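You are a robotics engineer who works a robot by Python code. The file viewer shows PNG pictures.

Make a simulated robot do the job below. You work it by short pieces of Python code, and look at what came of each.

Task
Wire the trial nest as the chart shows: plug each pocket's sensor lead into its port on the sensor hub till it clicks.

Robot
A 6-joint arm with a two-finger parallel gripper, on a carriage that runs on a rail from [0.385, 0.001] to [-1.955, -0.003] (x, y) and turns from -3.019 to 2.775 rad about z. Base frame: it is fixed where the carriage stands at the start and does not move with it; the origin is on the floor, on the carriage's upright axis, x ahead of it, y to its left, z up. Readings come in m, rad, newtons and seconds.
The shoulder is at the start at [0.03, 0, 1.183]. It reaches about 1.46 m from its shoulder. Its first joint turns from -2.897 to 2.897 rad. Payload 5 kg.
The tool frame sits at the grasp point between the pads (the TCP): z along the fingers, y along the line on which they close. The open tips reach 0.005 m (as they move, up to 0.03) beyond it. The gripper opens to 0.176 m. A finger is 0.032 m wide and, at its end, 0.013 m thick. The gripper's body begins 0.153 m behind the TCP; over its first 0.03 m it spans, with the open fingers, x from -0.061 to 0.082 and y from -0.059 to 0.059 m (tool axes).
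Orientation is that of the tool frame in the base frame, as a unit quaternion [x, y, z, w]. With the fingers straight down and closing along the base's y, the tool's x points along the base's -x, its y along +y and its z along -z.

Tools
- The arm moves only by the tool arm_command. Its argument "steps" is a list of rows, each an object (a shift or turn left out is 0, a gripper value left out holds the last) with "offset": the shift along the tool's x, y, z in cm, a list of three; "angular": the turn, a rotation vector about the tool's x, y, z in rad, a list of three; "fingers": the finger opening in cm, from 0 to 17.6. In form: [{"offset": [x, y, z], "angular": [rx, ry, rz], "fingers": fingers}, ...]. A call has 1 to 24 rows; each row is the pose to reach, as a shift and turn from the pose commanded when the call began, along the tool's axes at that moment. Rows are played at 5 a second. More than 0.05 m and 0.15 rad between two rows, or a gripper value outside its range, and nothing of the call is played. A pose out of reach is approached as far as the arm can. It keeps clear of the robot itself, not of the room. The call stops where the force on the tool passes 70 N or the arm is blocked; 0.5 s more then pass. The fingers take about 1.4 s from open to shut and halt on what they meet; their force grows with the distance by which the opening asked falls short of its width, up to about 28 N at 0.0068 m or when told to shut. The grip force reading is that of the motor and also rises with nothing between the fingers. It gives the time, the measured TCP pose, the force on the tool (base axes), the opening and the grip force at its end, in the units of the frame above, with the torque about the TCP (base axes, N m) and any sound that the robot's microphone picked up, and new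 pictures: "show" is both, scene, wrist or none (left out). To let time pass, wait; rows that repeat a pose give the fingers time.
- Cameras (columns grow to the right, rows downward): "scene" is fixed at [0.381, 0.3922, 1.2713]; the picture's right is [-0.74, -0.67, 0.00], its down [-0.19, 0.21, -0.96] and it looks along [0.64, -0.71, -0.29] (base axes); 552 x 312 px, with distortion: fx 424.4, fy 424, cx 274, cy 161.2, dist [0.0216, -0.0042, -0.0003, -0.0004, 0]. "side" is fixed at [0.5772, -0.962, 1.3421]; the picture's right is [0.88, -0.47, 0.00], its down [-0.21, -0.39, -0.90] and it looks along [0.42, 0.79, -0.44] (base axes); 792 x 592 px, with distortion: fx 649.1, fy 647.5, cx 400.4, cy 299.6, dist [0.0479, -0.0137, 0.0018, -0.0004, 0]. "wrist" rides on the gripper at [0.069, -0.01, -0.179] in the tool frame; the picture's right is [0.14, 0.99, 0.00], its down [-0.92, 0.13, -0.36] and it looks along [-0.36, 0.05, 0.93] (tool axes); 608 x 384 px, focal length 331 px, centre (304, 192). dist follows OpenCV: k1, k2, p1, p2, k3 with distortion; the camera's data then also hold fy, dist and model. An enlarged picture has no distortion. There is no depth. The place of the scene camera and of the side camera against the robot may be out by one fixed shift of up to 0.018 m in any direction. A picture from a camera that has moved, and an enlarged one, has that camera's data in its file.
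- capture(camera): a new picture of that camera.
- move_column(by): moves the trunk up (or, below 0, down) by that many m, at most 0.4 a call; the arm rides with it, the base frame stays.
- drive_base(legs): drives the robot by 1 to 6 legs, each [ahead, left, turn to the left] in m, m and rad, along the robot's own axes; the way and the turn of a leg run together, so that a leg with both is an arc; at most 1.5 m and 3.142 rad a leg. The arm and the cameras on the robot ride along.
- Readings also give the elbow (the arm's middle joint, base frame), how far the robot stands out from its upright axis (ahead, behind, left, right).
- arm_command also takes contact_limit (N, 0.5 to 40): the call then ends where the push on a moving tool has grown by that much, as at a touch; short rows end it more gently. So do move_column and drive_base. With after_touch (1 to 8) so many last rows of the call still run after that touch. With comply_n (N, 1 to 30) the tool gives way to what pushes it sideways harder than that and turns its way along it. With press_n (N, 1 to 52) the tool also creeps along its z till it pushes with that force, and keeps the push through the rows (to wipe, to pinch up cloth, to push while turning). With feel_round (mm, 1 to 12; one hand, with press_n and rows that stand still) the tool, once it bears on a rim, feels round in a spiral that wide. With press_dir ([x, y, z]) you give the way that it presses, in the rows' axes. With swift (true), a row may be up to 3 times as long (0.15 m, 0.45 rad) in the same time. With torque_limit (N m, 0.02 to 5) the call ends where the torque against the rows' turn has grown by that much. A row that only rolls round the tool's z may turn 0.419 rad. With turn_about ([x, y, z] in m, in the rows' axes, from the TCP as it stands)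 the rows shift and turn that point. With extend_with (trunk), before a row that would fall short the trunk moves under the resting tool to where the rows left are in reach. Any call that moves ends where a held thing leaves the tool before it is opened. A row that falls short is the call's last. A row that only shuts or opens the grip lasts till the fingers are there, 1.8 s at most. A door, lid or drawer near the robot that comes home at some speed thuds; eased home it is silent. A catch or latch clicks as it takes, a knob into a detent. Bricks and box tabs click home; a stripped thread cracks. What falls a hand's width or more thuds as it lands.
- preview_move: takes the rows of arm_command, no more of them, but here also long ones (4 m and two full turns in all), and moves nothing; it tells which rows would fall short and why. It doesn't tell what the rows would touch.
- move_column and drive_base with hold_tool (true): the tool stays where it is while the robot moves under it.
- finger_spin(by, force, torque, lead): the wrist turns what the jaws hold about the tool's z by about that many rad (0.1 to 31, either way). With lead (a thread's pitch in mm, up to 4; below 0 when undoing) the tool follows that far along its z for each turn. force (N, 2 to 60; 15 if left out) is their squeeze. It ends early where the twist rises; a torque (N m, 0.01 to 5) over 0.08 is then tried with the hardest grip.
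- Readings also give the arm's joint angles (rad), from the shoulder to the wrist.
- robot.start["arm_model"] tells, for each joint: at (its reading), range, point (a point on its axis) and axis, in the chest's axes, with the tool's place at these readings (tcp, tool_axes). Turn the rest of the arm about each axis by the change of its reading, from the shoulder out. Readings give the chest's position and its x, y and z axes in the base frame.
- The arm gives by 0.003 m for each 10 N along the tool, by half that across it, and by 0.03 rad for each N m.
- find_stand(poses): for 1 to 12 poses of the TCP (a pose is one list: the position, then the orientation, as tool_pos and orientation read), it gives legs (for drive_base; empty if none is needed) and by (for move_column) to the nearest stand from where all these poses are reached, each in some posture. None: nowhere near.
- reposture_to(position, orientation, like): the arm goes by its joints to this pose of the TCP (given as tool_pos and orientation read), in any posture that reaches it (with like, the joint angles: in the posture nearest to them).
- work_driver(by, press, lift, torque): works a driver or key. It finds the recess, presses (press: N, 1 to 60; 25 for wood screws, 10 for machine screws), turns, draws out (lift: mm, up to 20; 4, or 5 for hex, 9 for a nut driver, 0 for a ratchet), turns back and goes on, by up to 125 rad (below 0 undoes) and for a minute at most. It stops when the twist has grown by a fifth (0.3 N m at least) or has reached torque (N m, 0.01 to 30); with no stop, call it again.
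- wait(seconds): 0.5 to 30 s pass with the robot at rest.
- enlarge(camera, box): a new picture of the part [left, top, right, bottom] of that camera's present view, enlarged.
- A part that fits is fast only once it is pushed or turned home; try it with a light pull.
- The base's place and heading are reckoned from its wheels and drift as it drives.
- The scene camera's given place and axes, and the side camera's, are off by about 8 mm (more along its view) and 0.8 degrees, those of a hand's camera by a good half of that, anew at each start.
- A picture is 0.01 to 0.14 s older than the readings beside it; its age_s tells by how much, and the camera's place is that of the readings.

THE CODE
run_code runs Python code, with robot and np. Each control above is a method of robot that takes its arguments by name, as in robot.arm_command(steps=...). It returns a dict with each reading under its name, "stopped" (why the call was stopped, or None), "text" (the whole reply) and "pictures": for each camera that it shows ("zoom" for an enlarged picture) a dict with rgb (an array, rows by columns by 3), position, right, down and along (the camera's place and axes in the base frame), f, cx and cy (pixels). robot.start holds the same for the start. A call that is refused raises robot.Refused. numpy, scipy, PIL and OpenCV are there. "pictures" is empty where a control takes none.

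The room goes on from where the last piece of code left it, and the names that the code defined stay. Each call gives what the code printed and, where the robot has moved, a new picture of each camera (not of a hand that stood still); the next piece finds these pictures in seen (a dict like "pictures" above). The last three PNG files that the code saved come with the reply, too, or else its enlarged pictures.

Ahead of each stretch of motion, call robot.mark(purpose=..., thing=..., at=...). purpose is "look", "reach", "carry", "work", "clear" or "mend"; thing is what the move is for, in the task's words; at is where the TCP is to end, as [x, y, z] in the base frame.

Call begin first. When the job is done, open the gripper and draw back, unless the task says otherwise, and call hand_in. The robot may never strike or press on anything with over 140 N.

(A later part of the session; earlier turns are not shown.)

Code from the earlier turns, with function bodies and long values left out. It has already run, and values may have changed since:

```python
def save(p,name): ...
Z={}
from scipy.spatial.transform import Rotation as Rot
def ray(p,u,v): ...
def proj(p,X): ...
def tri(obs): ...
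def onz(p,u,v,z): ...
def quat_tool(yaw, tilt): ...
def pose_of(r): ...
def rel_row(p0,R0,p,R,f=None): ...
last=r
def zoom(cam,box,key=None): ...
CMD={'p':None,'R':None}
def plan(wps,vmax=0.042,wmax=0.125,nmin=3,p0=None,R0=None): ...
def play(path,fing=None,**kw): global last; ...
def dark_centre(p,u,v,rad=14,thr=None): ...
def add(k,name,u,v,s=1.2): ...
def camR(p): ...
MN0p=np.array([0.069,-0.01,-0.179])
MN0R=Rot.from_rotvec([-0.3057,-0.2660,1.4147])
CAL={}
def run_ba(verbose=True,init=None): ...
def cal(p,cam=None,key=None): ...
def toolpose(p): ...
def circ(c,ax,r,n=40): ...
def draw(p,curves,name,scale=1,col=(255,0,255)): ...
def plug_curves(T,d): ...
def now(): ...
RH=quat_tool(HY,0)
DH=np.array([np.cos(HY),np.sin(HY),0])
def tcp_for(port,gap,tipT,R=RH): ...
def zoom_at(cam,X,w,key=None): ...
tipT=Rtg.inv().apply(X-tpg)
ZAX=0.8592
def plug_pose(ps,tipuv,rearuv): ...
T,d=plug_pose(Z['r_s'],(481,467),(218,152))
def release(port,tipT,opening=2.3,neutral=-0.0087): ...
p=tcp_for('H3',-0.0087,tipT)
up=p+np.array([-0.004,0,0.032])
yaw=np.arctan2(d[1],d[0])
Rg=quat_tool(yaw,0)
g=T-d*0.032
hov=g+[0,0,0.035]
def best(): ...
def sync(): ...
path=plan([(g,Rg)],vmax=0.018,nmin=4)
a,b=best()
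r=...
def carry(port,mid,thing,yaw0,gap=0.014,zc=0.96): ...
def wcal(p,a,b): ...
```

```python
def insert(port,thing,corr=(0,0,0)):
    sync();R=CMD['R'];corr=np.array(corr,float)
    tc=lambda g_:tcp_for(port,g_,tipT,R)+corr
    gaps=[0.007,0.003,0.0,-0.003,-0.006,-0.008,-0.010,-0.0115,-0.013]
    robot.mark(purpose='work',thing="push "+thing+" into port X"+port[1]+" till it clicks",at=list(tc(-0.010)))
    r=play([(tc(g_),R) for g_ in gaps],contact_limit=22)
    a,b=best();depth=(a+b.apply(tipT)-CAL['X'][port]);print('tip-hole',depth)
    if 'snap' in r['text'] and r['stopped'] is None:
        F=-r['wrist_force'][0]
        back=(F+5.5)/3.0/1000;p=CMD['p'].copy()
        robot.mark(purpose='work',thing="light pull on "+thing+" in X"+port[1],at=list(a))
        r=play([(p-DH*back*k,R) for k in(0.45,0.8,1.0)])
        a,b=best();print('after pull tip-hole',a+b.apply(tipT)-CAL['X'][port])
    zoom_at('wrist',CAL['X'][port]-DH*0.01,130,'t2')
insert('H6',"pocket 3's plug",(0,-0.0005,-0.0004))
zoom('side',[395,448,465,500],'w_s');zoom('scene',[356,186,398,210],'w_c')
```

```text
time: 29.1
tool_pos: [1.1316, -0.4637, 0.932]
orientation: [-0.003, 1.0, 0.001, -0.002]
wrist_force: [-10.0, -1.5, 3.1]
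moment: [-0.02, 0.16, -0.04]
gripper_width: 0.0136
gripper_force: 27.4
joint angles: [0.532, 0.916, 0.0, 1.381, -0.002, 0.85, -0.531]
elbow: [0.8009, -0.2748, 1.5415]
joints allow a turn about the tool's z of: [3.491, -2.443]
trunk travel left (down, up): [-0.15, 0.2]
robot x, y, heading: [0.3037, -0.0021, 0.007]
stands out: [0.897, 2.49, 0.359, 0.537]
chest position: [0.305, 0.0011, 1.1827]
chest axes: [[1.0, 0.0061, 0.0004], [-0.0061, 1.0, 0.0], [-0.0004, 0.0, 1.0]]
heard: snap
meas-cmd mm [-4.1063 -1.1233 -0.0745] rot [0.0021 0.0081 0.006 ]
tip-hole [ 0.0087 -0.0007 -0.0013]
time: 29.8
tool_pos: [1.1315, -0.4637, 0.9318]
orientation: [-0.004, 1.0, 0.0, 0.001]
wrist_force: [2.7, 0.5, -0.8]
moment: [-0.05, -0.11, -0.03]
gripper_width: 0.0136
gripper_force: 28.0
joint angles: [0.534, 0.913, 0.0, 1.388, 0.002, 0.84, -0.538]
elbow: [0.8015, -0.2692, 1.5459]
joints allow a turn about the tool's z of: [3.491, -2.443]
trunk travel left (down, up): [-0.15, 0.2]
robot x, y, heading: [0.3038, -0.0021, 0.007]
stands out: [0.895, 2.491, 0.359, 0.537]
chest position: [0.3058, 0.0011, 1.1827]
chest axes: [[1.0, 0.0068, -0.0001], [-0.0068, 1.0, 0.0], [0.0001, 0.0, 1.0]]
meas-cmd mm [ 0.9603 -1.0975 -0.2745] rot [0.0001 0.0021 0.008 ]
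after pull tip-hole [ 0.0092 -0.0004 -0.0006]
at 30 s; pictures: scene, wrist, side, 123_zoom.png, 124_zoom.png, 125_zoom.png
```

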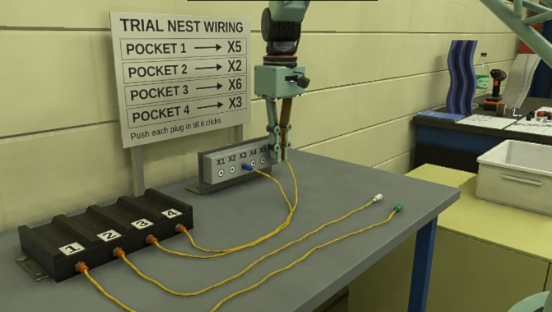

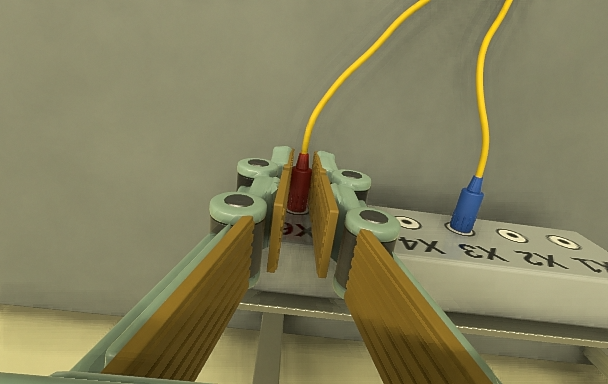

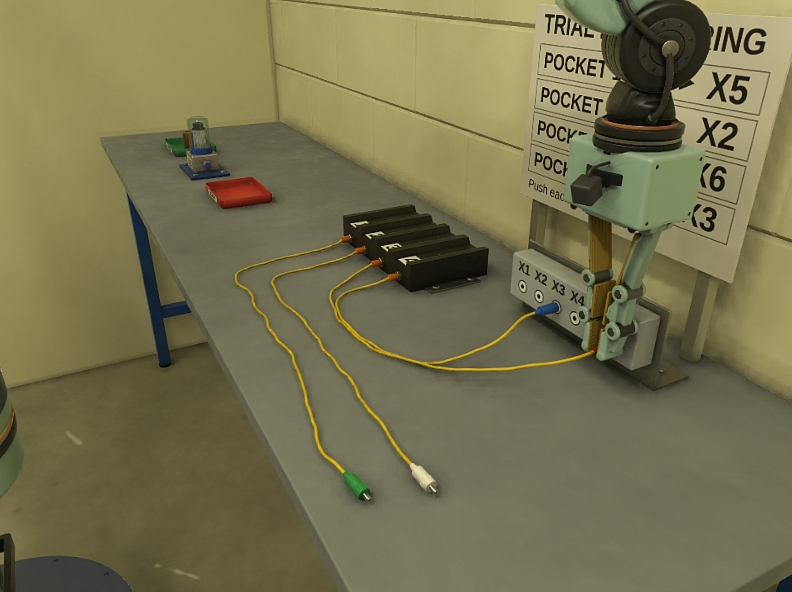

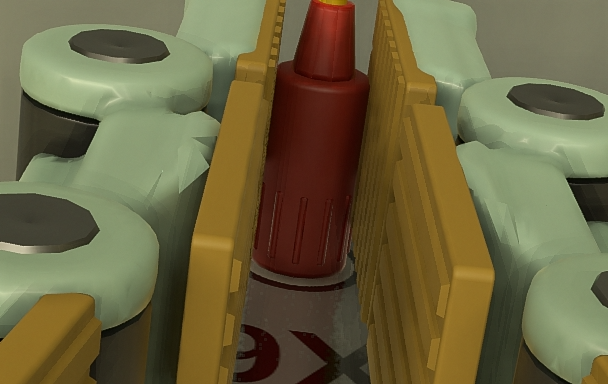

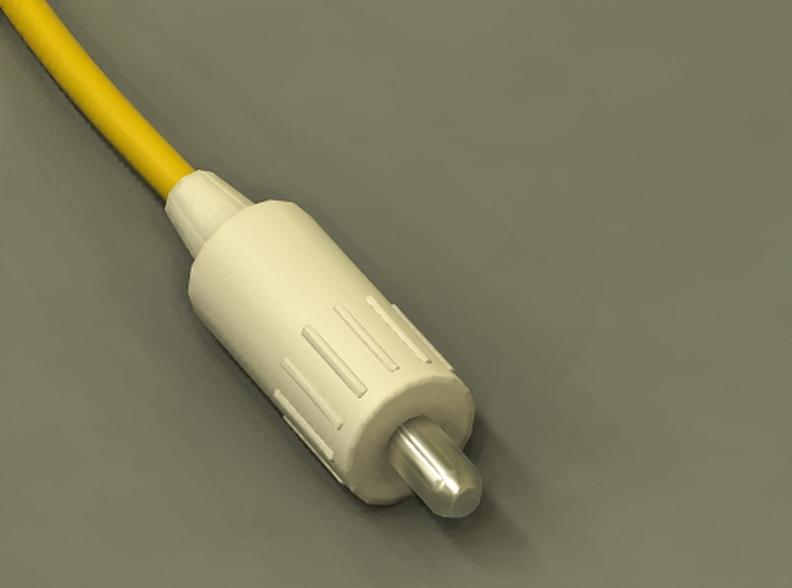

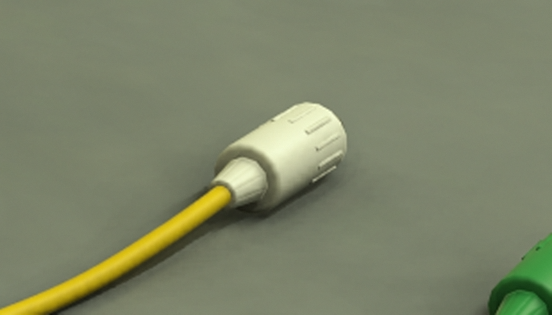

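```python
T,d=plug_pose(Z['w_s'],(465,503),(187,193))
def let_go(port,thing,opening=2.3):
    F=last['wrist_force'][0];p=CMD['p']+DH*F/3.3/1000;R=CMD['R'];up=p+np.array([-0.004,0,0.032])
    robot.mark(purpose='clear',thing="let go of "+thing+" in X"+port[1],at=list(up))
    r=play([(p,R),(p,R),(p,R),(p+[0,0,0.005],R),(p+[-0.001,0,0.017],R),(up,R)],fing=opening)
    zoom_at('side',CAL['X'][port]-DH*0.01,120,'t1');return r
def go_over(T,d,thing):
    global yaw,Rg,g
    yaw=np.arctan2(d[1],d[0]);Rg=quat_tool(yaw,0)
    g=T-d*0.032;g[2]=0.8803;hov=g+[0,0,0.035]
    p0=CMD['p'];m=p0+(g-p0)*0.28;m[2]=0.985
    m2=g+(p0-g)*0.08;m2[2]=g[2]+0.065
    path=plan([(m,quat_tool(yaw*0.27,0)),(m2,quat_tool(yaw*0.9,0)),(hov,Rg)],vmax=0.04);print(len(path))
    robot.mark(purpose='reach',thing=thing,at=list(g))
    r=play(path,fing=list(np.linspace(2.4,3.2,len(path))))
    zoom_at('wrist',T-d*0.024,150,'t2')
    a,b=best();print(a-hov,(b*Rg.inv()).as_rotvec())
    draw(wcal(Z['t2'],a,b),plug_curves(T,d),'o1.png',2);save(Z['t1'],'o2.png')
r=let_go('H6',"pocket 3's plug")
if np.linalg.norm(r['wrist_force'])<3 and r['gripper_width']>0.02:
    go_over(T,d,"pocket 2's sensor lead (white plug)")
```

```text
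tip [ 0.8495 -0.5369  0.8592] len 0.047519733042267004 yaw -87.29488460056443
time: 32.2
tool_pos: [1.1258, -0.4636, 0.9639]
orientation: [-0.005, 1.0, -0.003, -0.001]
wrist_force: [0.0, 0.3, 0.4]
moment: [0.02, 0.01, -0.03]
gripper_width: 0.0237
gripper_force: 0.1
joint angles: [0.536, 0.876, 0.0, 1.395, -0.005, 0.869, -0.534]
elbow: [0.7927, -0.2643, 1.5631]
joints allow a turn about the tool's z of: [3.491, -2.443]
trunk travel left (down, up): [-0.15, 0.2]
robot x, y, heading: [0.3037, -0.0021, 0.007]
stands out: [0.889, 2.49, 0.359, 0.535]
chest position: [0.3056, 0.0011, 1.1827]
chest axes: [[1.0, 0.0063, -0.0001], [-0.0063, 1.0, 0.0], [0.0001, 0.0, 1.0]]
meas-cmd mm [-1.5579 -1.0016 -0.1745] rot [-0.0059  0.0061  0.01  ]
14
time: 35.6
tool_pos: [0.8458, -0.5093, 0.9162]
orientation: [0.687, 0.726, 0.0, -0.001]
wrist_force: [-0.3, -0.1, -0.2]
moment: [0.02, 0.0, 0.01]
gripper_width: 0.0303
gripper_force: 0.0
joint angles: [0.791, 0.717, 0.0, 1.932, -0.002, 0.494, 0.735]
elbow: [0.6621, -0.3256, 1.6448]
joints allow a turn about the tool's z of: [2.269, -3.665]
trunk travel left (down, up): [-0.15, 0.2]
robot x, y, heading: [0.3037, -0.0021, 0.007]
stands out: [0.611, 2.49, 0.359, 0.585]
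chest position: [0.3056, 0.001, 1.1827]
chest axes: [[1.0, 0.0063, -0.0001], [-0.0063, 1.0, 0.0001], [0.0001, -0.0001, 1.0]]
meas-cmd mm [-2.1808 -4.4083  0.9   ] rot [0.0014 0.0014 0.008 ]
[-0.0017 -0.0036  0.0007] [0.0011 0.0012 0.0081]
at 36 s; pictures: scene, wrist, side, o1.png, o2.png
```

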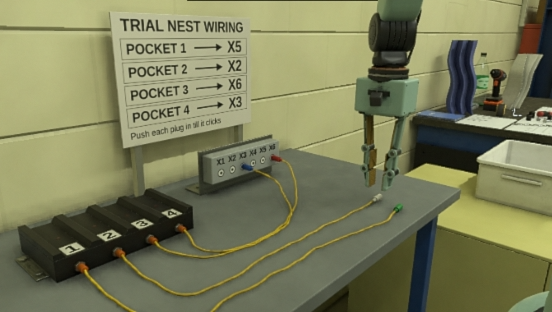

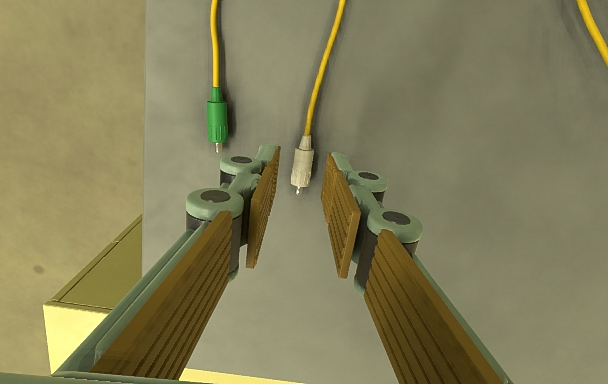

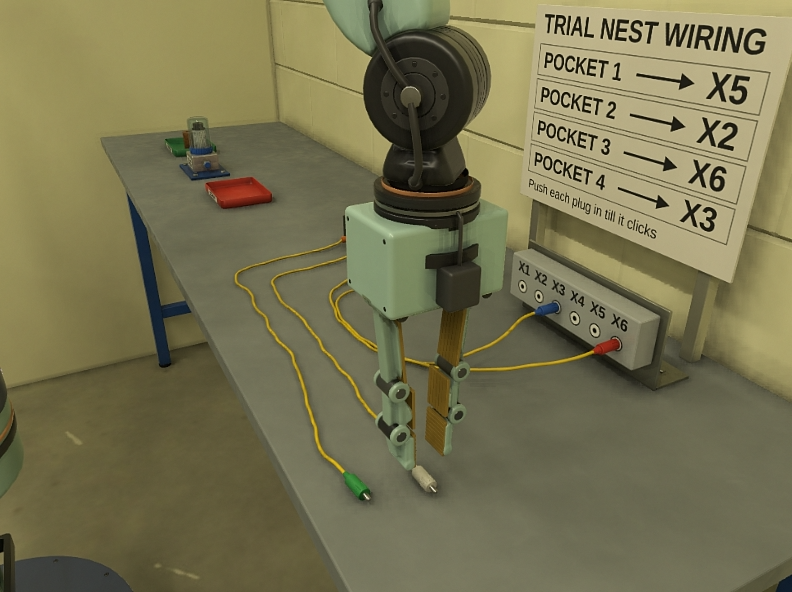

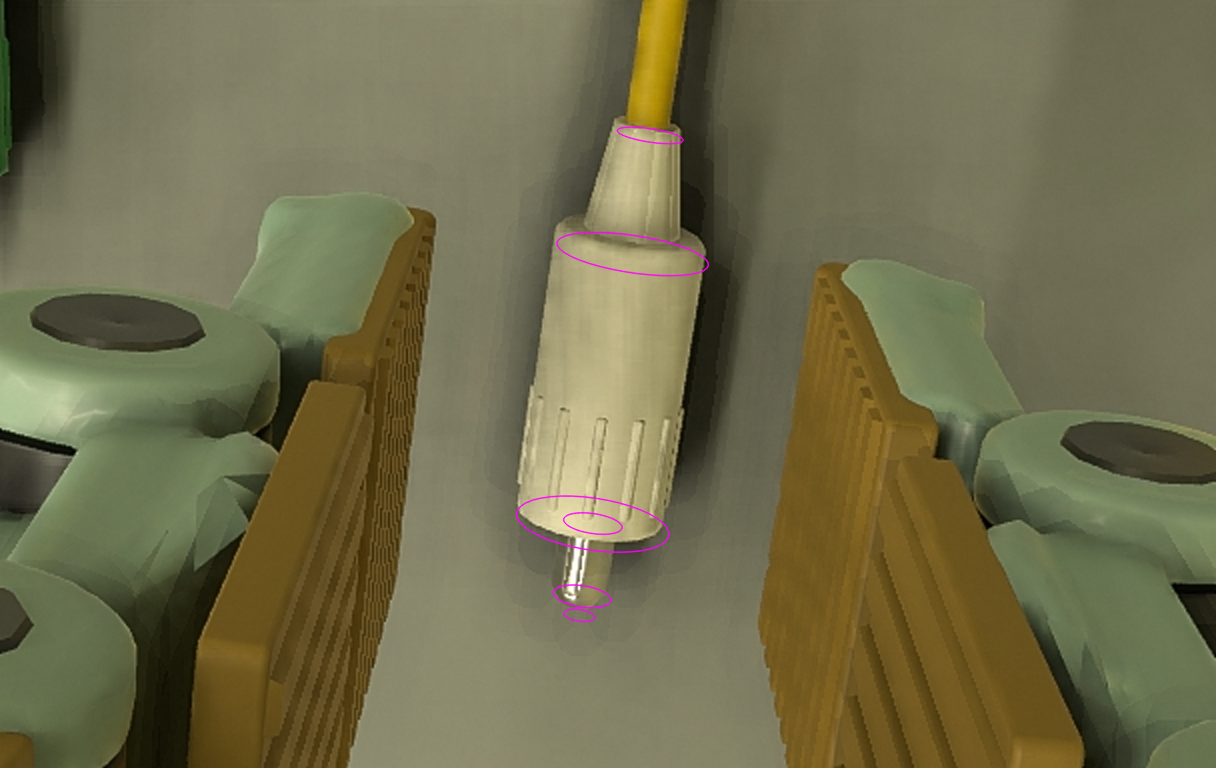

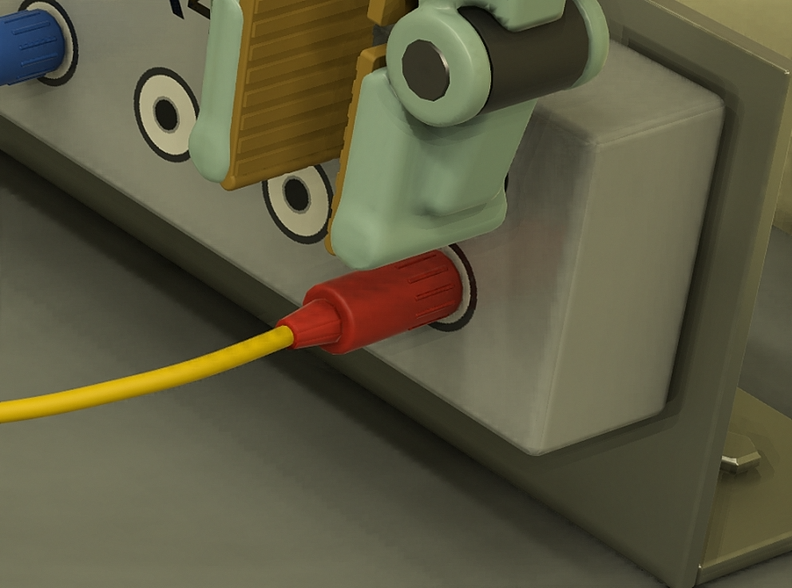

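```python
def grab(key,shift=0.0):
    sync();gg=g-d*shift
    r=play(plan([(gg,Rg)],vmax=0.018,nmin=4),fing=2.7)
    a,b=best();print(a-gg,(b*Rg.inv()).as_rotvec())
    if abs(r['wrist_force'][2])<4 and abs(a[2]-gg[2])<0.0018:
        r=play([(CMD['p'],CMD['R'])],fing=0.0)
    zoom_at('side',T-d*0.015,80,key+'_s');zoom('wrist',[240,145,360,235],key+'_w')
grab('gw',0.0009)
```

```text
time: 36.9
tool_pos: [0.8475, -0.502, 0.8806]
orientation: [0.691, 0.723, -0.001, -0.001]
wrist_force: [0.2, -1.4, -0.1]
moment: [-0.04, 0.0, 0.0]
gripper_width: 0.0265
gripper_force: 0.0
joint angles: [0.782, 0.763, 0.0, 1.944, -0.003, 0.436, 0.754]
elbow: [0.6787, -0.3365, 1.6231]
joints allow a turn about the tool's z of: [2.269, -3.665]
trunk travel left (down, up): [-0.15, 0.2]
robot x, y, heading: [0.3037, -0.0021, 0.007]
stands out: [0.612, 2.49, 0.359, 0.578]
chest position: [0.3055, 0.001, 1.1827]
chest axes: [[1.0, 0.0063, 0.0], [-0.0063, 1.0, 0.0001], [0.0, -0.0001, 1.0]]
meas-cmd mm [-0.4383  1.9927  0.3   ] rot [-0.0001  0.0028 -0.002 ]
[-0.0003  0.0025 -0.0007] [ 0.0006  0.0028 -0.0014]
time: 37.6
tool_pos: [0.8475, -0.502, 0.8808]
orientation: [0.691, 0.723, -0.001, -0.001]
wrist_force: [-0.5, 0.0, -0.1]
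mean force: [-0.1, -0.14, 0.4]
moment: [-0.01, 0.01, 0.01]
gripper_width: 0.0138
gripper_force: 27.4
joint angles: [0.782, 0.763, 0.0, 1.944, -0.002, 0.436, 0.752]
elbow: [0.6787, -0.3365, 1.6231]
joints allow a turn about the tool's z of: [2.269, -3.665]
trunk travel left (down, up): [-0.15, 0.2]
robot x, y, heading: [0.3037, -0.0021, 0.007]
stands out: [0.612, 2.49, 0.359, 0.578]
chest position: [0.3055, 0.0011, 1.1827]
chest axes: [[1.0, 0.0063, 0.0], [-0.0063, 1.0, 0.0], [0.0, 0.0, 1.0]]
meas-cmd mm [-0.4383  1.9927  0.5   ] rot [-0.0001  0.0028 -0.002 ]
at 38 s; pictures: scene, wrist, side, 140_zoom.png, 141_zoom.png
```

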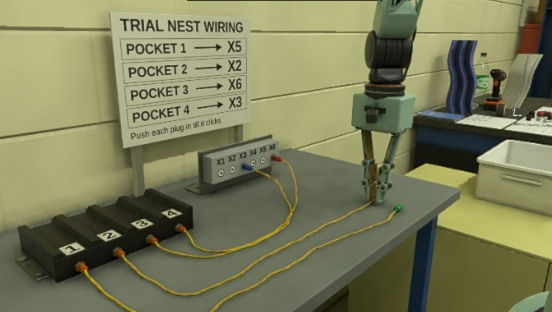

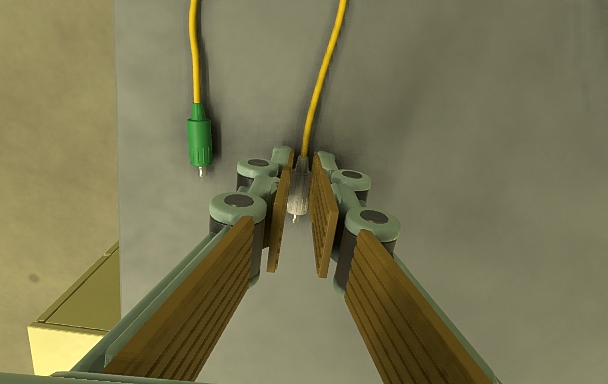

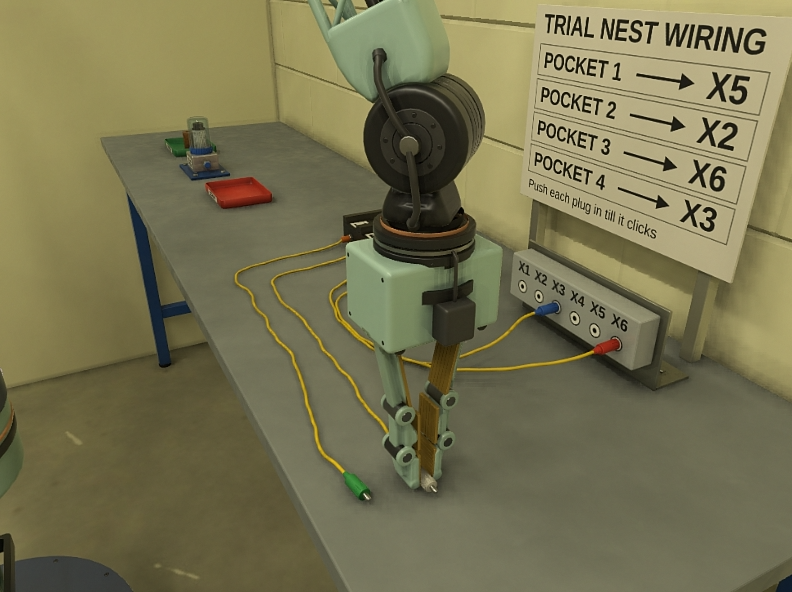

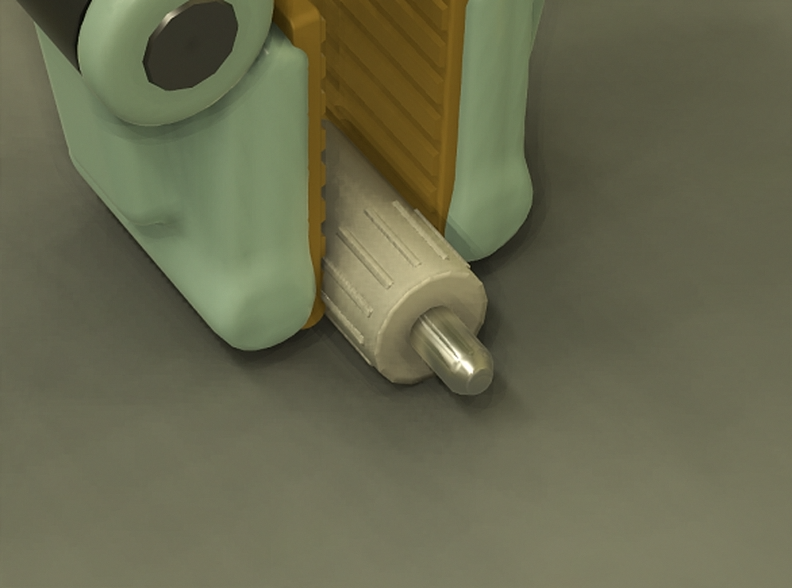

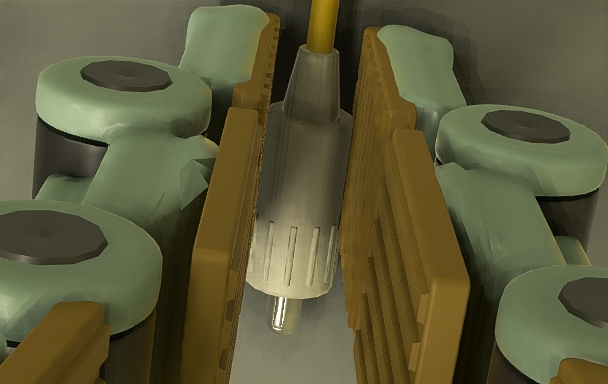

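```python
def measure_tip(key,suv,wuv):
    a,b=best();w=wcal(Z[key+'_w'],a,b)
    X,e=tri([(cal(Z[key+'_s']),*suv),(w,*wuv)]);t=b.inv().apply(X-a);print('tri',X,e,t)
    X2=onz(w,*wuv,ZAX+0.0002);t2=b.inv().apply(X2-a);print('plane',t2)
    return (t+t2)/2
tipT=measure_tip('gw',(479,381),(281.5,332));print(tipT)
def carry(port,mid,thing,yaw0,gap=0.014,zc=0.965,back=0.05,rise=0.012):
    sync();p0=CMD['p'].copy()
    pre=tcp_for(port,gap,tipT)
    wps=[(p0+[0.002,0.003,0.035],quat_tool(yaw0+0.05,0)),(np.array([mid[0],mid[1],zc]),quat_tool(yaw0*0.45,0)),(pre+[-back,0,rise],quat_tool(-0.05,0)),(pre,RH)]
    path=plan(wps,vmax=0.032);print(len(path),pre)
    robot.mark(purpose='carry',thing=thing,at=list(pre))
    r=play(path)
    a,b=best();print('best-pre',a-pre,(b*RH.inv()).as_rotvec())
    M=CAL['X'][port]-DH*0.015
    zoom_at('side',M,110,'ps');zoom_at('scene',M,70,'pc');zoom_at('wrist',M,170,'pw')
    Tw=a+b.apply(tipT);dw=b.apply([-1,0,0]);print('hole-tip',CAL['X'][port]-Tw)
    cur=plug_curves(Tw,dw)+[circ(CAL['X'][port],DH,0.0035),np.array([Tw,Tw+dw*gap])]
    w=wcal(Z['pw'],a,b)
    draw(w,cur,'o1.png',2);draw(cal(Z['ps']),cur,'o2.png');draw(cal(Z['pc']),cur,'o3.png',2)
carry('H2',(0.93,-0.385),"pocket 2's plug (white) to port X2",yaw,zc=0.975,back=0.06)
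```

```text
tri [ 0.8499 -0.5359  0.8584] [np.float64(0.5), np.float64(0.5)] [-0.0345  0.0007  0.0213]
plane [-0.0338  0.0002  0.0204]
[-0.0342  0.0004  0.0208]
17 [ 1.106  -0.3114  0.933 ]
time: 41.5
tool_pos: [1.1064, -0.3142, 0.9343]
orientation: [0.0, 1.0, -0.001, 0.0]
wrist_force: [0.1, -0.3, 0.1]
moment: [0.01, 0.0, 0.0]
gripper_width: 0.0138
gripper_force: 27.2
joint angles: [0.393, 0.805, 0.0, 1.648, -0.002, 0.688, -0.386]
elbow: [0.7991, -0.1861, 1.6007]
joints allow a turn about the tool's z of: [3.316, -2.618]
trunk travel left (down, up): [-0.15, 0.2]
robot x, y, heading: [0.3037, -0.0021, 0.007]
stands out: [0.869, 2.49, 0.359, 0.382]
chest position: [0.3054, 0.0011, 1.1827]
chest axes: [[1.0, 0.0063, 0.0], [-0.0063, 1.0, 0.0], [0.0, 0.0, 1.0]]
meas-cmd mm [ 0.4407 -2.8488  1.3144] rot [-0.002 -0.    -0.005]
best-pre [ 0.0004 -0.0017  0.0018] [-0.0009 -0.0003 -0.0041]
hole-tip [ 0.0136  0.0019 -0.0018]
at 42 s; pictures: scene, wrist, side, o1.png, o2.png, o3.png
```

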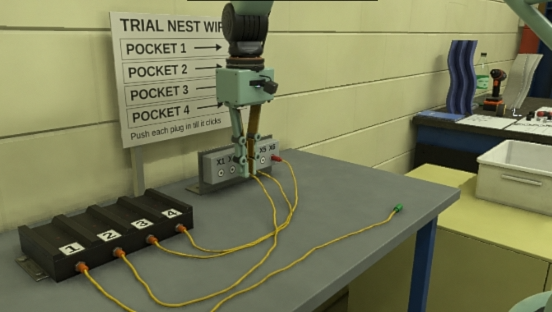

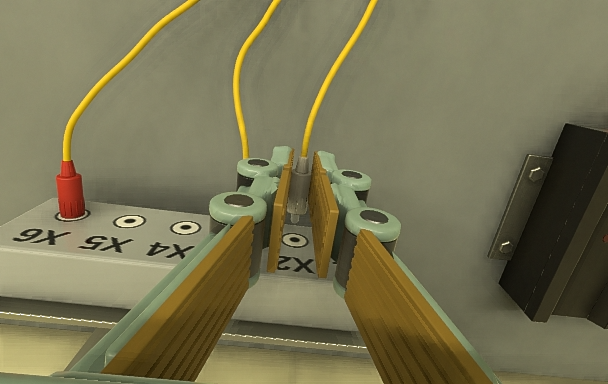

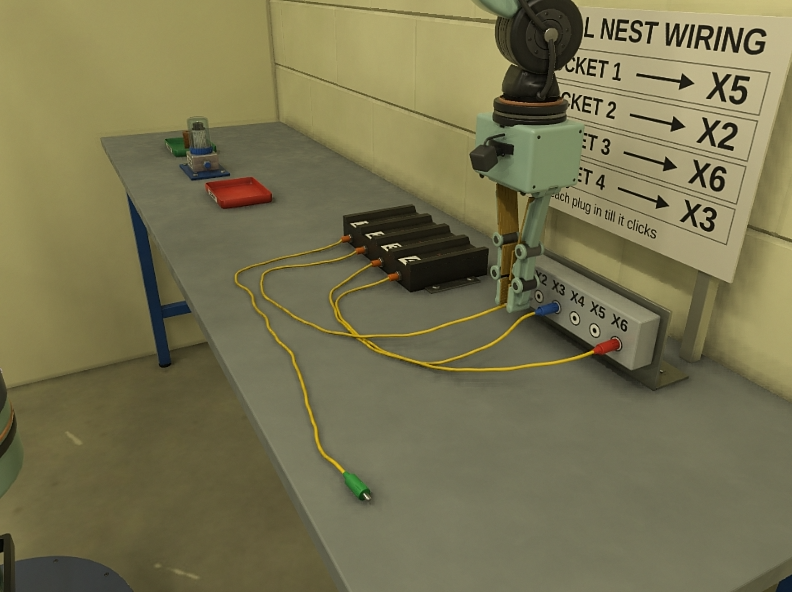

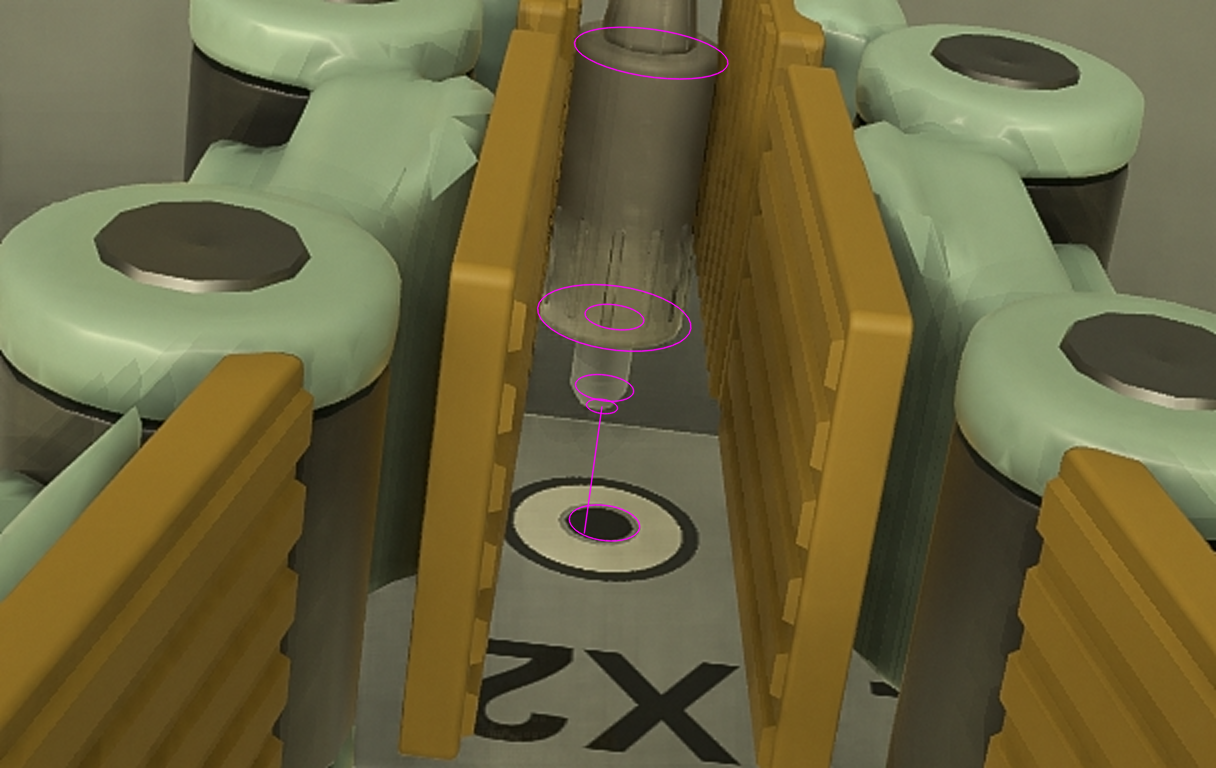

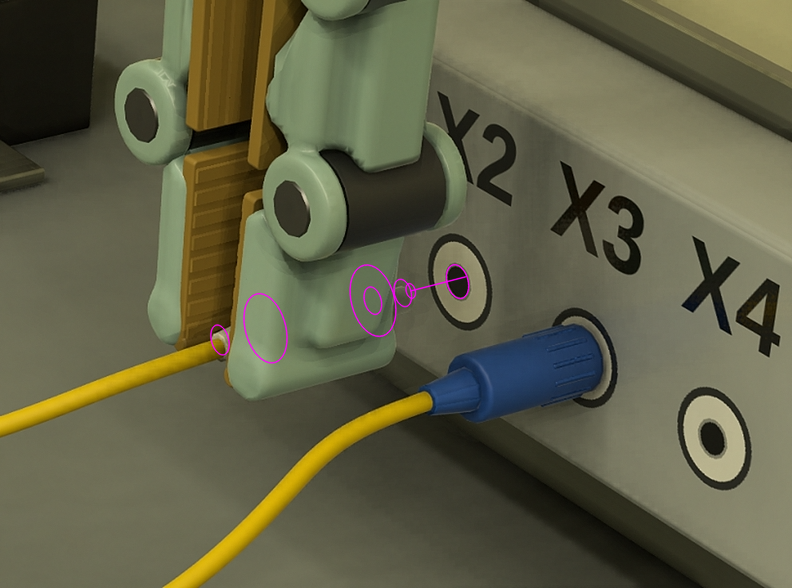

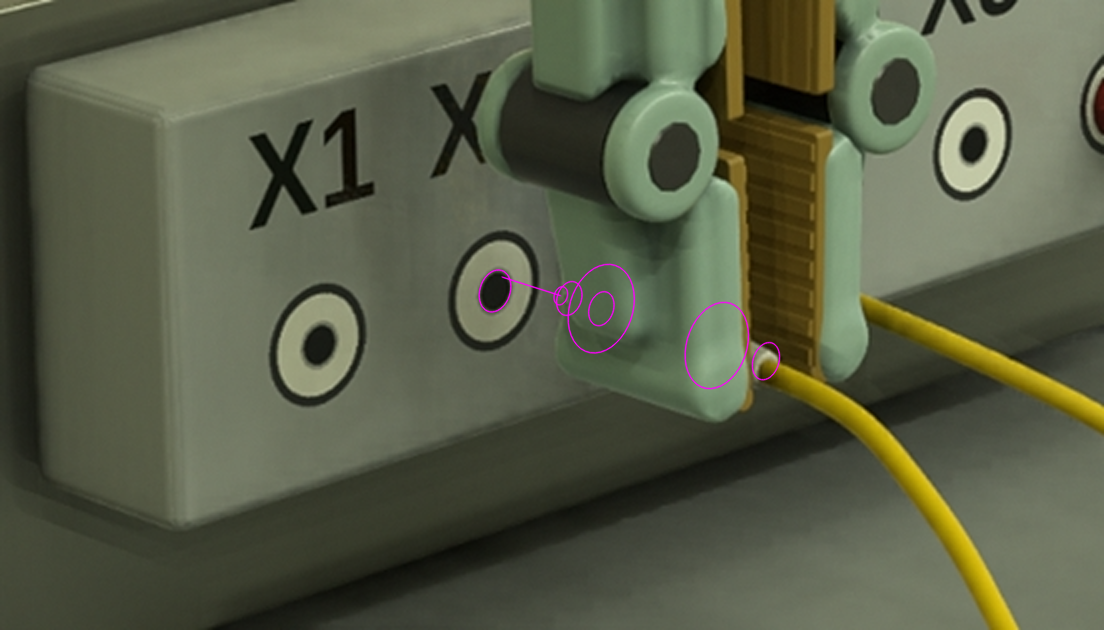

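```python
insert('H2',"pocket 2's plug",(0,0,0.0007))
zoom('side',[325,458,395,510],'g_s');zoom('scene',[376,197,418,221],'g_c')
```

```text
time: 43.7
tool_pos: [1.1295, -0.3107, 0.9329]
orientation: [0.001, 1.0, 0.0, -0.006]
wrist_force: [-13.9, -1.3, 2.6]
moment: [-0.01, 0.28, -0.01]
gripper_width: 0.0138
gripper_force: 27.3
joint angles: [0.377, 0.834, 0.0, 1.576, -0.009, 0.744, -0.363]
elbow: [0.8112, -0.1856, 1.5864]
joints allow a turn about the tool's z of: [3.316, -2.618]
trunk travel left (down, up): [-0.15, 0.2]
robot x, y, heading: [0.3036, -0.0021, 0.005]
stands out: [0.897, 2.49, 0.359, 0.379]
chest position: [0.3034, 0.001, 1.1832]
chest axes: [[1.0, 0.0061, 0.0006], [-0.0061, 1.0, 0.0], [-0.0006, 0.0, 1.0]]
heard: snap
meas-cmd mm [-3.4498  0.3562 -0.7744] rot [ 0.0009  0.0123 -0.0029]
tip-hole [ 0.0089  0.0003 -0.0006]
time: 44.5
tool_pos: [1.1291, -0.3106, 0.9325]
orientation: [0.001, 1.0, -0.002, 0.002]
wrist_force: [6.2, -2.7, 1.5]
moment: [-0.03, -0.13, -0.11]
gripper_width: 0.0138
gripper_force: 26.8
joint angles: [0.38, 0.827, 0.0, 1.595, -0.003, 0.716, -0.368]
elbow: [0.8098, -0.1847, 1.5921]
joints allow a turn about the tool's z of: [3.316, -2.618]
trunk travel left (down, up): [-0.15, 0.2]
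robot x, y, heading: [0.3039, -0.0021, 0.007]
stands out: [0.891, 2.491, 0.359, 0.379]
chest position: [0.3043, 0.0016, 1.183]
chest axes: [[1.0, 0.0066, -0.0002], [-0.0066, 1.0, 0.0001], [0.0002, -0.0001, 1.0]]
meas-cmd mm [ 2.6168  0.4885 -1.1744] rot [-0.0031 -0.0037 -0.0029]
after pull tip-hole [ 0.009  -0.     -0.0009]
at 45 s; pictures: scene, wrist, side, 160_zoom.png, 161_zoom.png, 162_zoom.png
```

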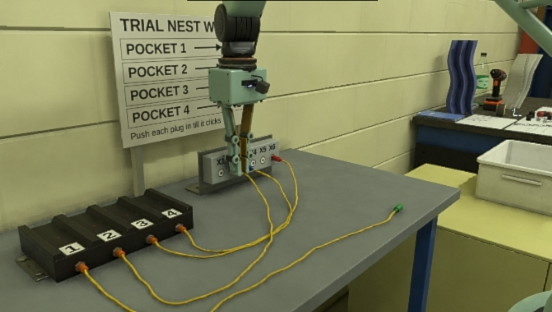

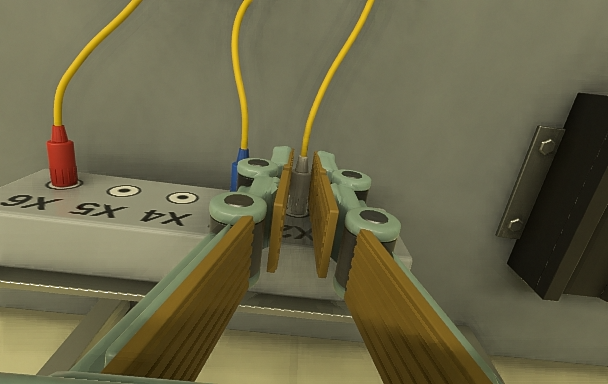

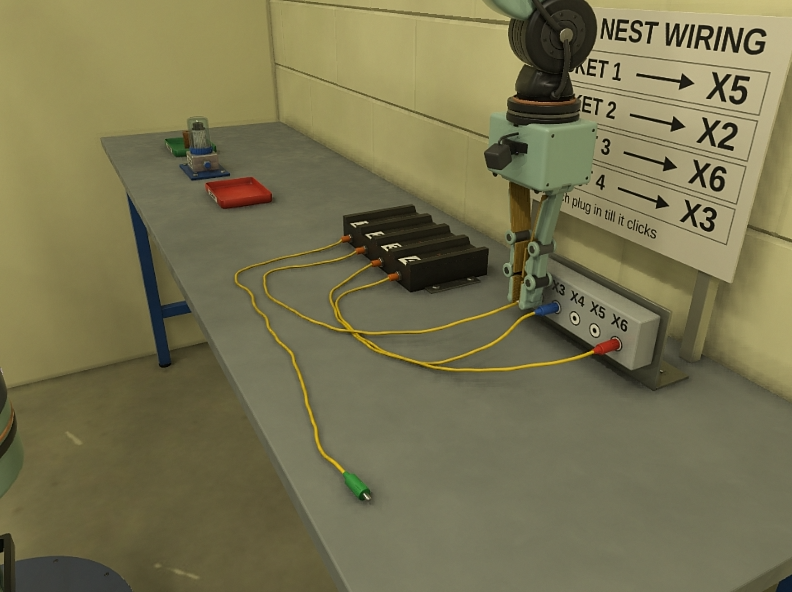

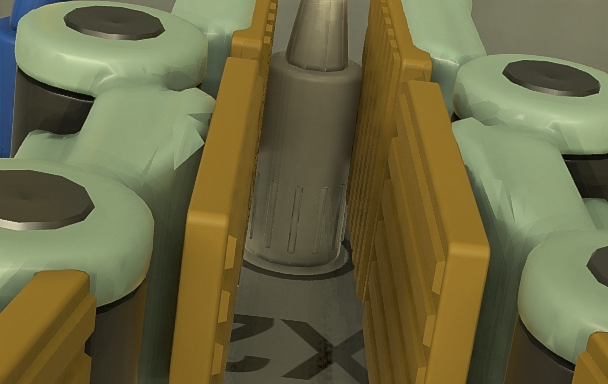

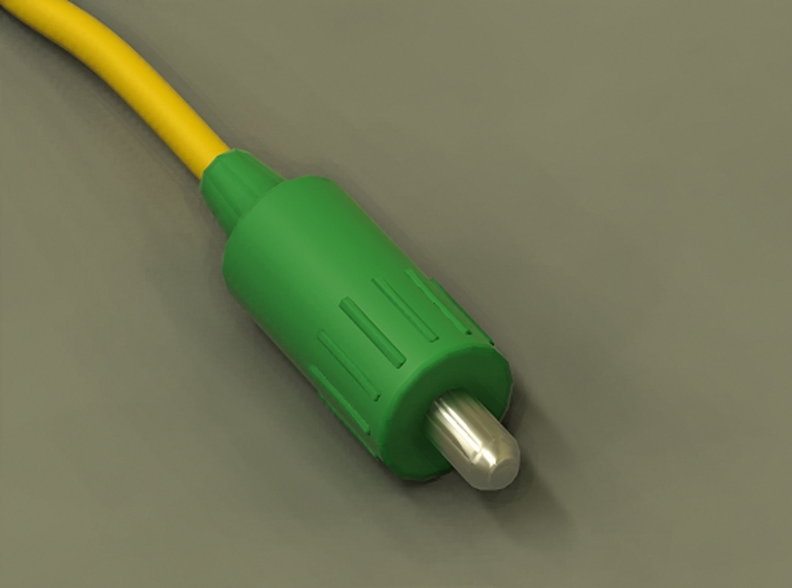

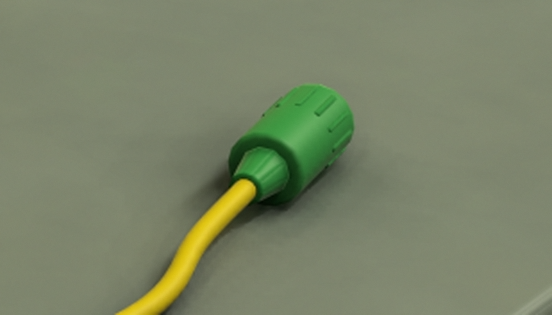

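```python
T,d=plug_pose(Z['g_s'],(504,475),(222,172))
r=let_go('H2',"pocket 2's plug",2.15)
if np.linalg.norm(r['wrist_force'])<3 and r['gripper_width']>0.019:
    sync()
    go_over(T,d,"pocket 1's sensor lead (green plug)")
```

```text
tip [ 0.7856 -0.5151  0.8592] len 0.0476563268434988 yaw -82.26905318672955
time: 46.2
tool_pos: [1.1249, -0.312, 0.9637]
orientation: [-0.002, 1.0, -0.001, 0.002]
wrist_force: [0.9, -0.1, -0.4]
moment: [0.01, 0.09, -0.03]
gripper_width: 0.0218
gripper_force: 0.0
joint angles: [0.382, 0.791, 0.0, 1.597, 0.0, 0.749, -0.38]
elbow: [0.7915, -0.1799, 1.611]
joints allow a turn about the tool's z of: [3.316, -2.618]
trunk travel left (down, up): [-0.15, 0.2]
robot x, y, heading: [0.3037, -0.0021, 0.007]
stands out: [0.887, 2.49, 0.359, 0.379]
chest position: [0.3041, 0.0016, 1.183]
chest axes: [[1.0, 0.0063, -0.0002], [-0.0063, 1.0, 0.0001], [0.0002, -0.0001, 1.0]]
meas-cmd mm [ 0.5381 -0.9209 -1.9744] rot [-0.0011 -0.0037  0.0031]
14
time: 49.9
tool_pos: [0.7808, -0.4826, 0.9181]
orientation: [0.659, 0.752, -0.001, -0.001]
wrist_force: [0.3, 0.2, 0.8]
moment: [-0.02, 0.01, 0.03]
gripper_width: 0.0313
gripper_force: 0.0
joint angles: [0.833, 0.663, 0.0, 2.082, -0.005, 0.398, 0.618]
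elbow: [0.6322, -0.3198, 1.6684]
joints allow a turn about the tool's z of: [2.269, -3.665]
trunk travel left (down, up): [-0.15, 0.2]
robot x, y, heading: [0.3037, -0.0021, 0.007]
stands out: [0.544, 2.49, 0.359, 0.558]
chest position: [0.3039, 0.0018, 1.183]
chest axes: [[1.0, 0.0063, 0.0], [-0.0063, 1.0, -0.0001], [0.0, 0.0001, 1.0]]
meas-cmd mm [-0.496   0.8042  2.8   ] rot [-0.0002  0.0028 -0.0033]
[-0.001   0.0011  0.0022] [ 0.0007  0.0026 -0.0024]
at 50 s; pictures: scene, wrist, side, o1.png, o2.png
```

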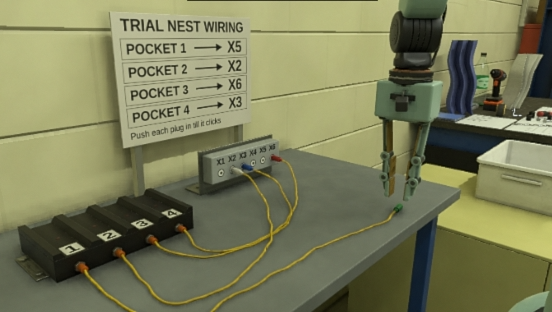

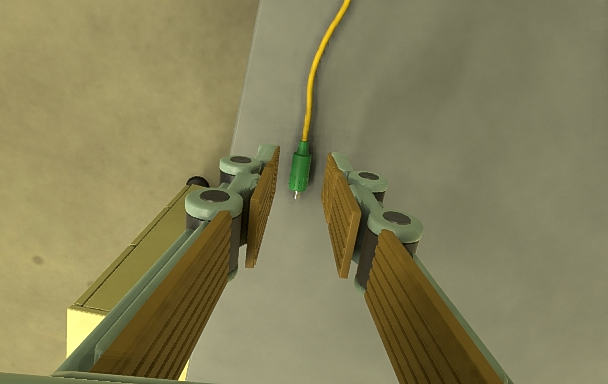

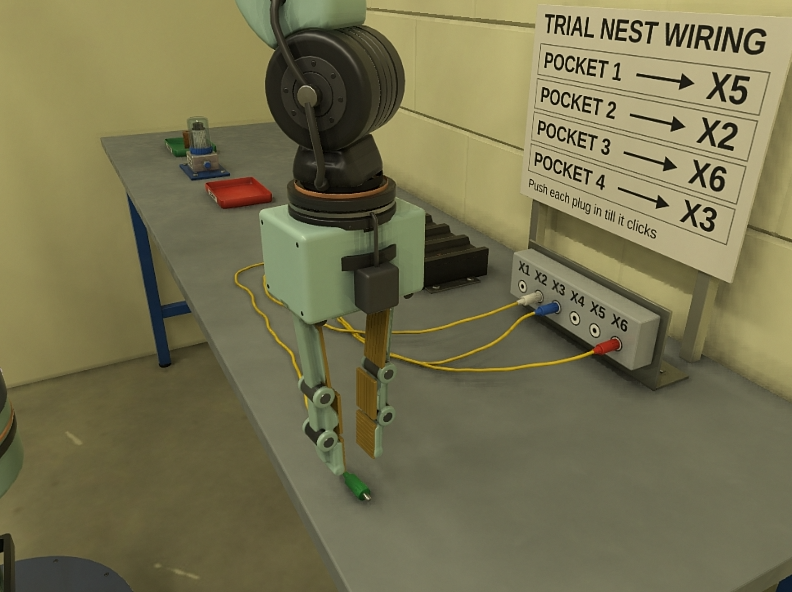

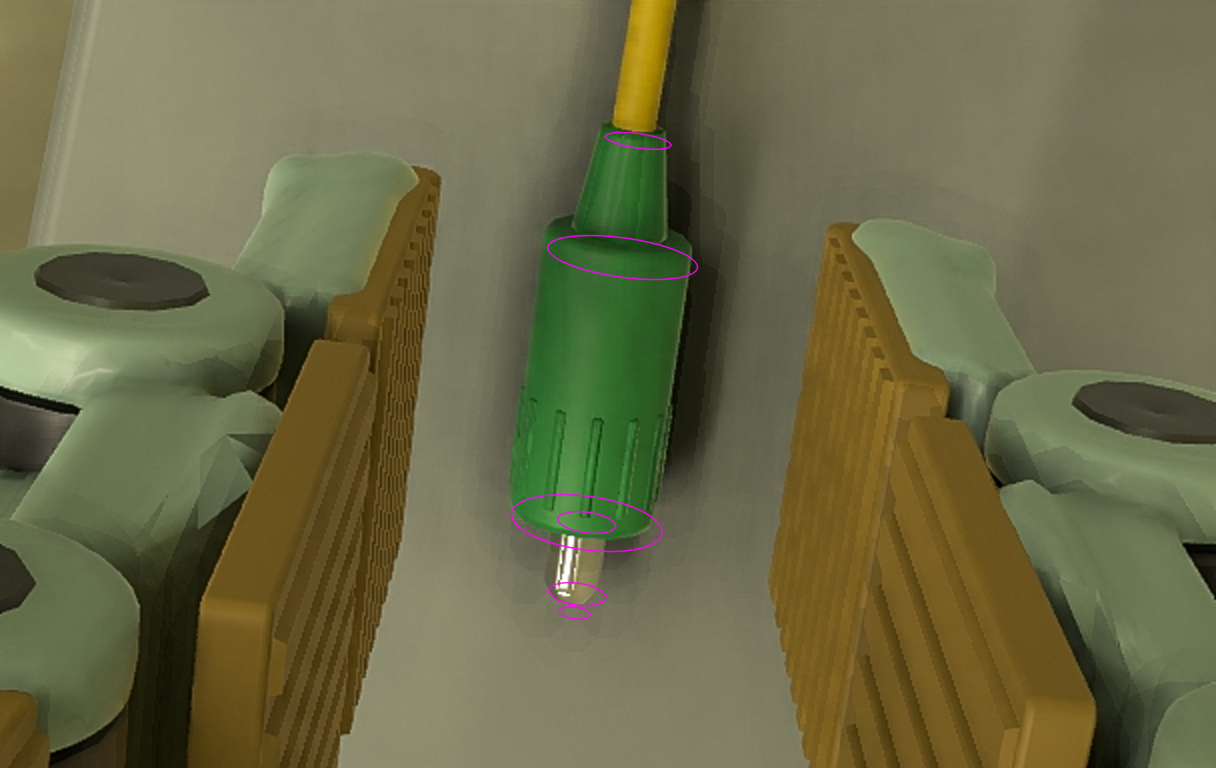

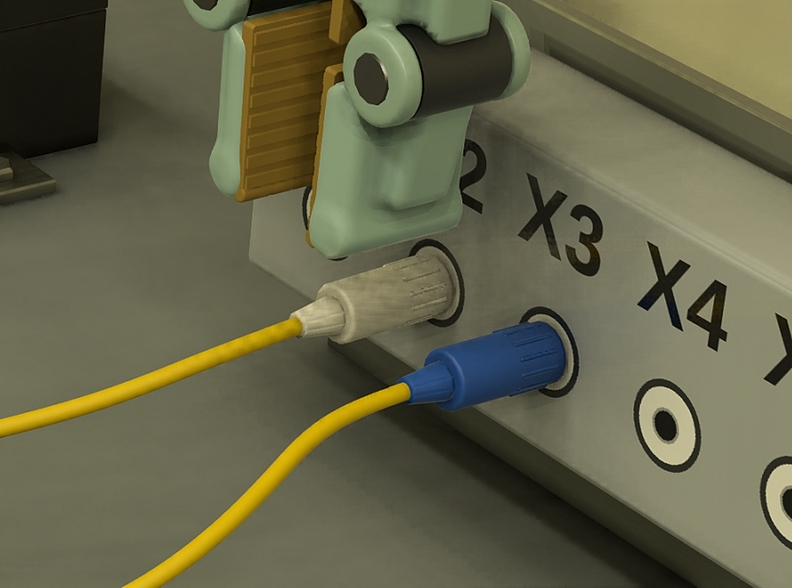

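```python
grab('gg',0.001)
```

```text
time: 51.2
tool_pos: [0.782, -0.4831, 0.8802]
orientation: [0.659, 0.752, -0.001, -0.001]
wrist_force: [0.1, -0.2, -0.1]
moment: [0.0, -0.04, 0.0]
gripper_width: 0.027
gripper_force: 0.2
joint angles: [0.831, 0.719, 0.0, 2.086, -0.007, 0.34, 0.621]
elbow: [0.6476, -0.3368, 1.6393]
joints allow a turn about the tool's z of: [2.269, -3.665]
trunk travel left (down, up): [-0.15, 0.2]
robot x, y, heading: [0.3037, -0.0021, 0.007]
stands out: [0.545, 2.49, 0.359, 0.557]
chest position: [0.3038, 0.0017, 1.183]
chest axes: [[1.0, 0.0063, 0.0001], [-0.0063, 1.0, 0.0], [-0.0001, 0.0, 1.0]]
meas-cmd mm [ 0.8385 -0.6868 -0.1   ] rot [-0.0002  0.0028 -0.0033]
[ 0.0009 -0.0002  0.    ] [-0.0004  0.0026 -0.0022]
time: 51.9
tool_pos: [0.7823, -0.4835, 0.8801]
orientation: [0.659, 0.752, -0.001, -0.001]
wrist_force: [0.0, 0.0, 0.5]
mean force: [0.26, -0.16, 0.23]
moment: [-0.01, 0.01, 0.0]
gripper_width: 0.0141
gripper_force: 27.7
joint angles: [0.831, 0.719, 0.0, 2.086, -0.007, 0.34, 0.62]
elbow: [0.6476, -0.3368, 1.6393]
joints allow a turn about the tool's z of: [2.269, -3.665]
trunk travel left (down, up): [-0.15, 0.2]
robot x, y, heading: [0.3037, -0.0021, 0.007]
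stands out: [0.545, 2.49, 0.359, 0.557]
chest position: [0.3039, 0.0017, 1.183]
chest axes: [[1.0, 0.0063, 0.0], [-0.0063, 1.0, 0.0], [0.0, 0.0, 1.0]]
meas-cmd mm [ 1.1385 -1.0868 -0.2   ] rot [-0.0002  0.0028 -0.0033]
at 52 s; pictures: scene, wrist, side, 178_zoom.png, 179_zoom.png
```

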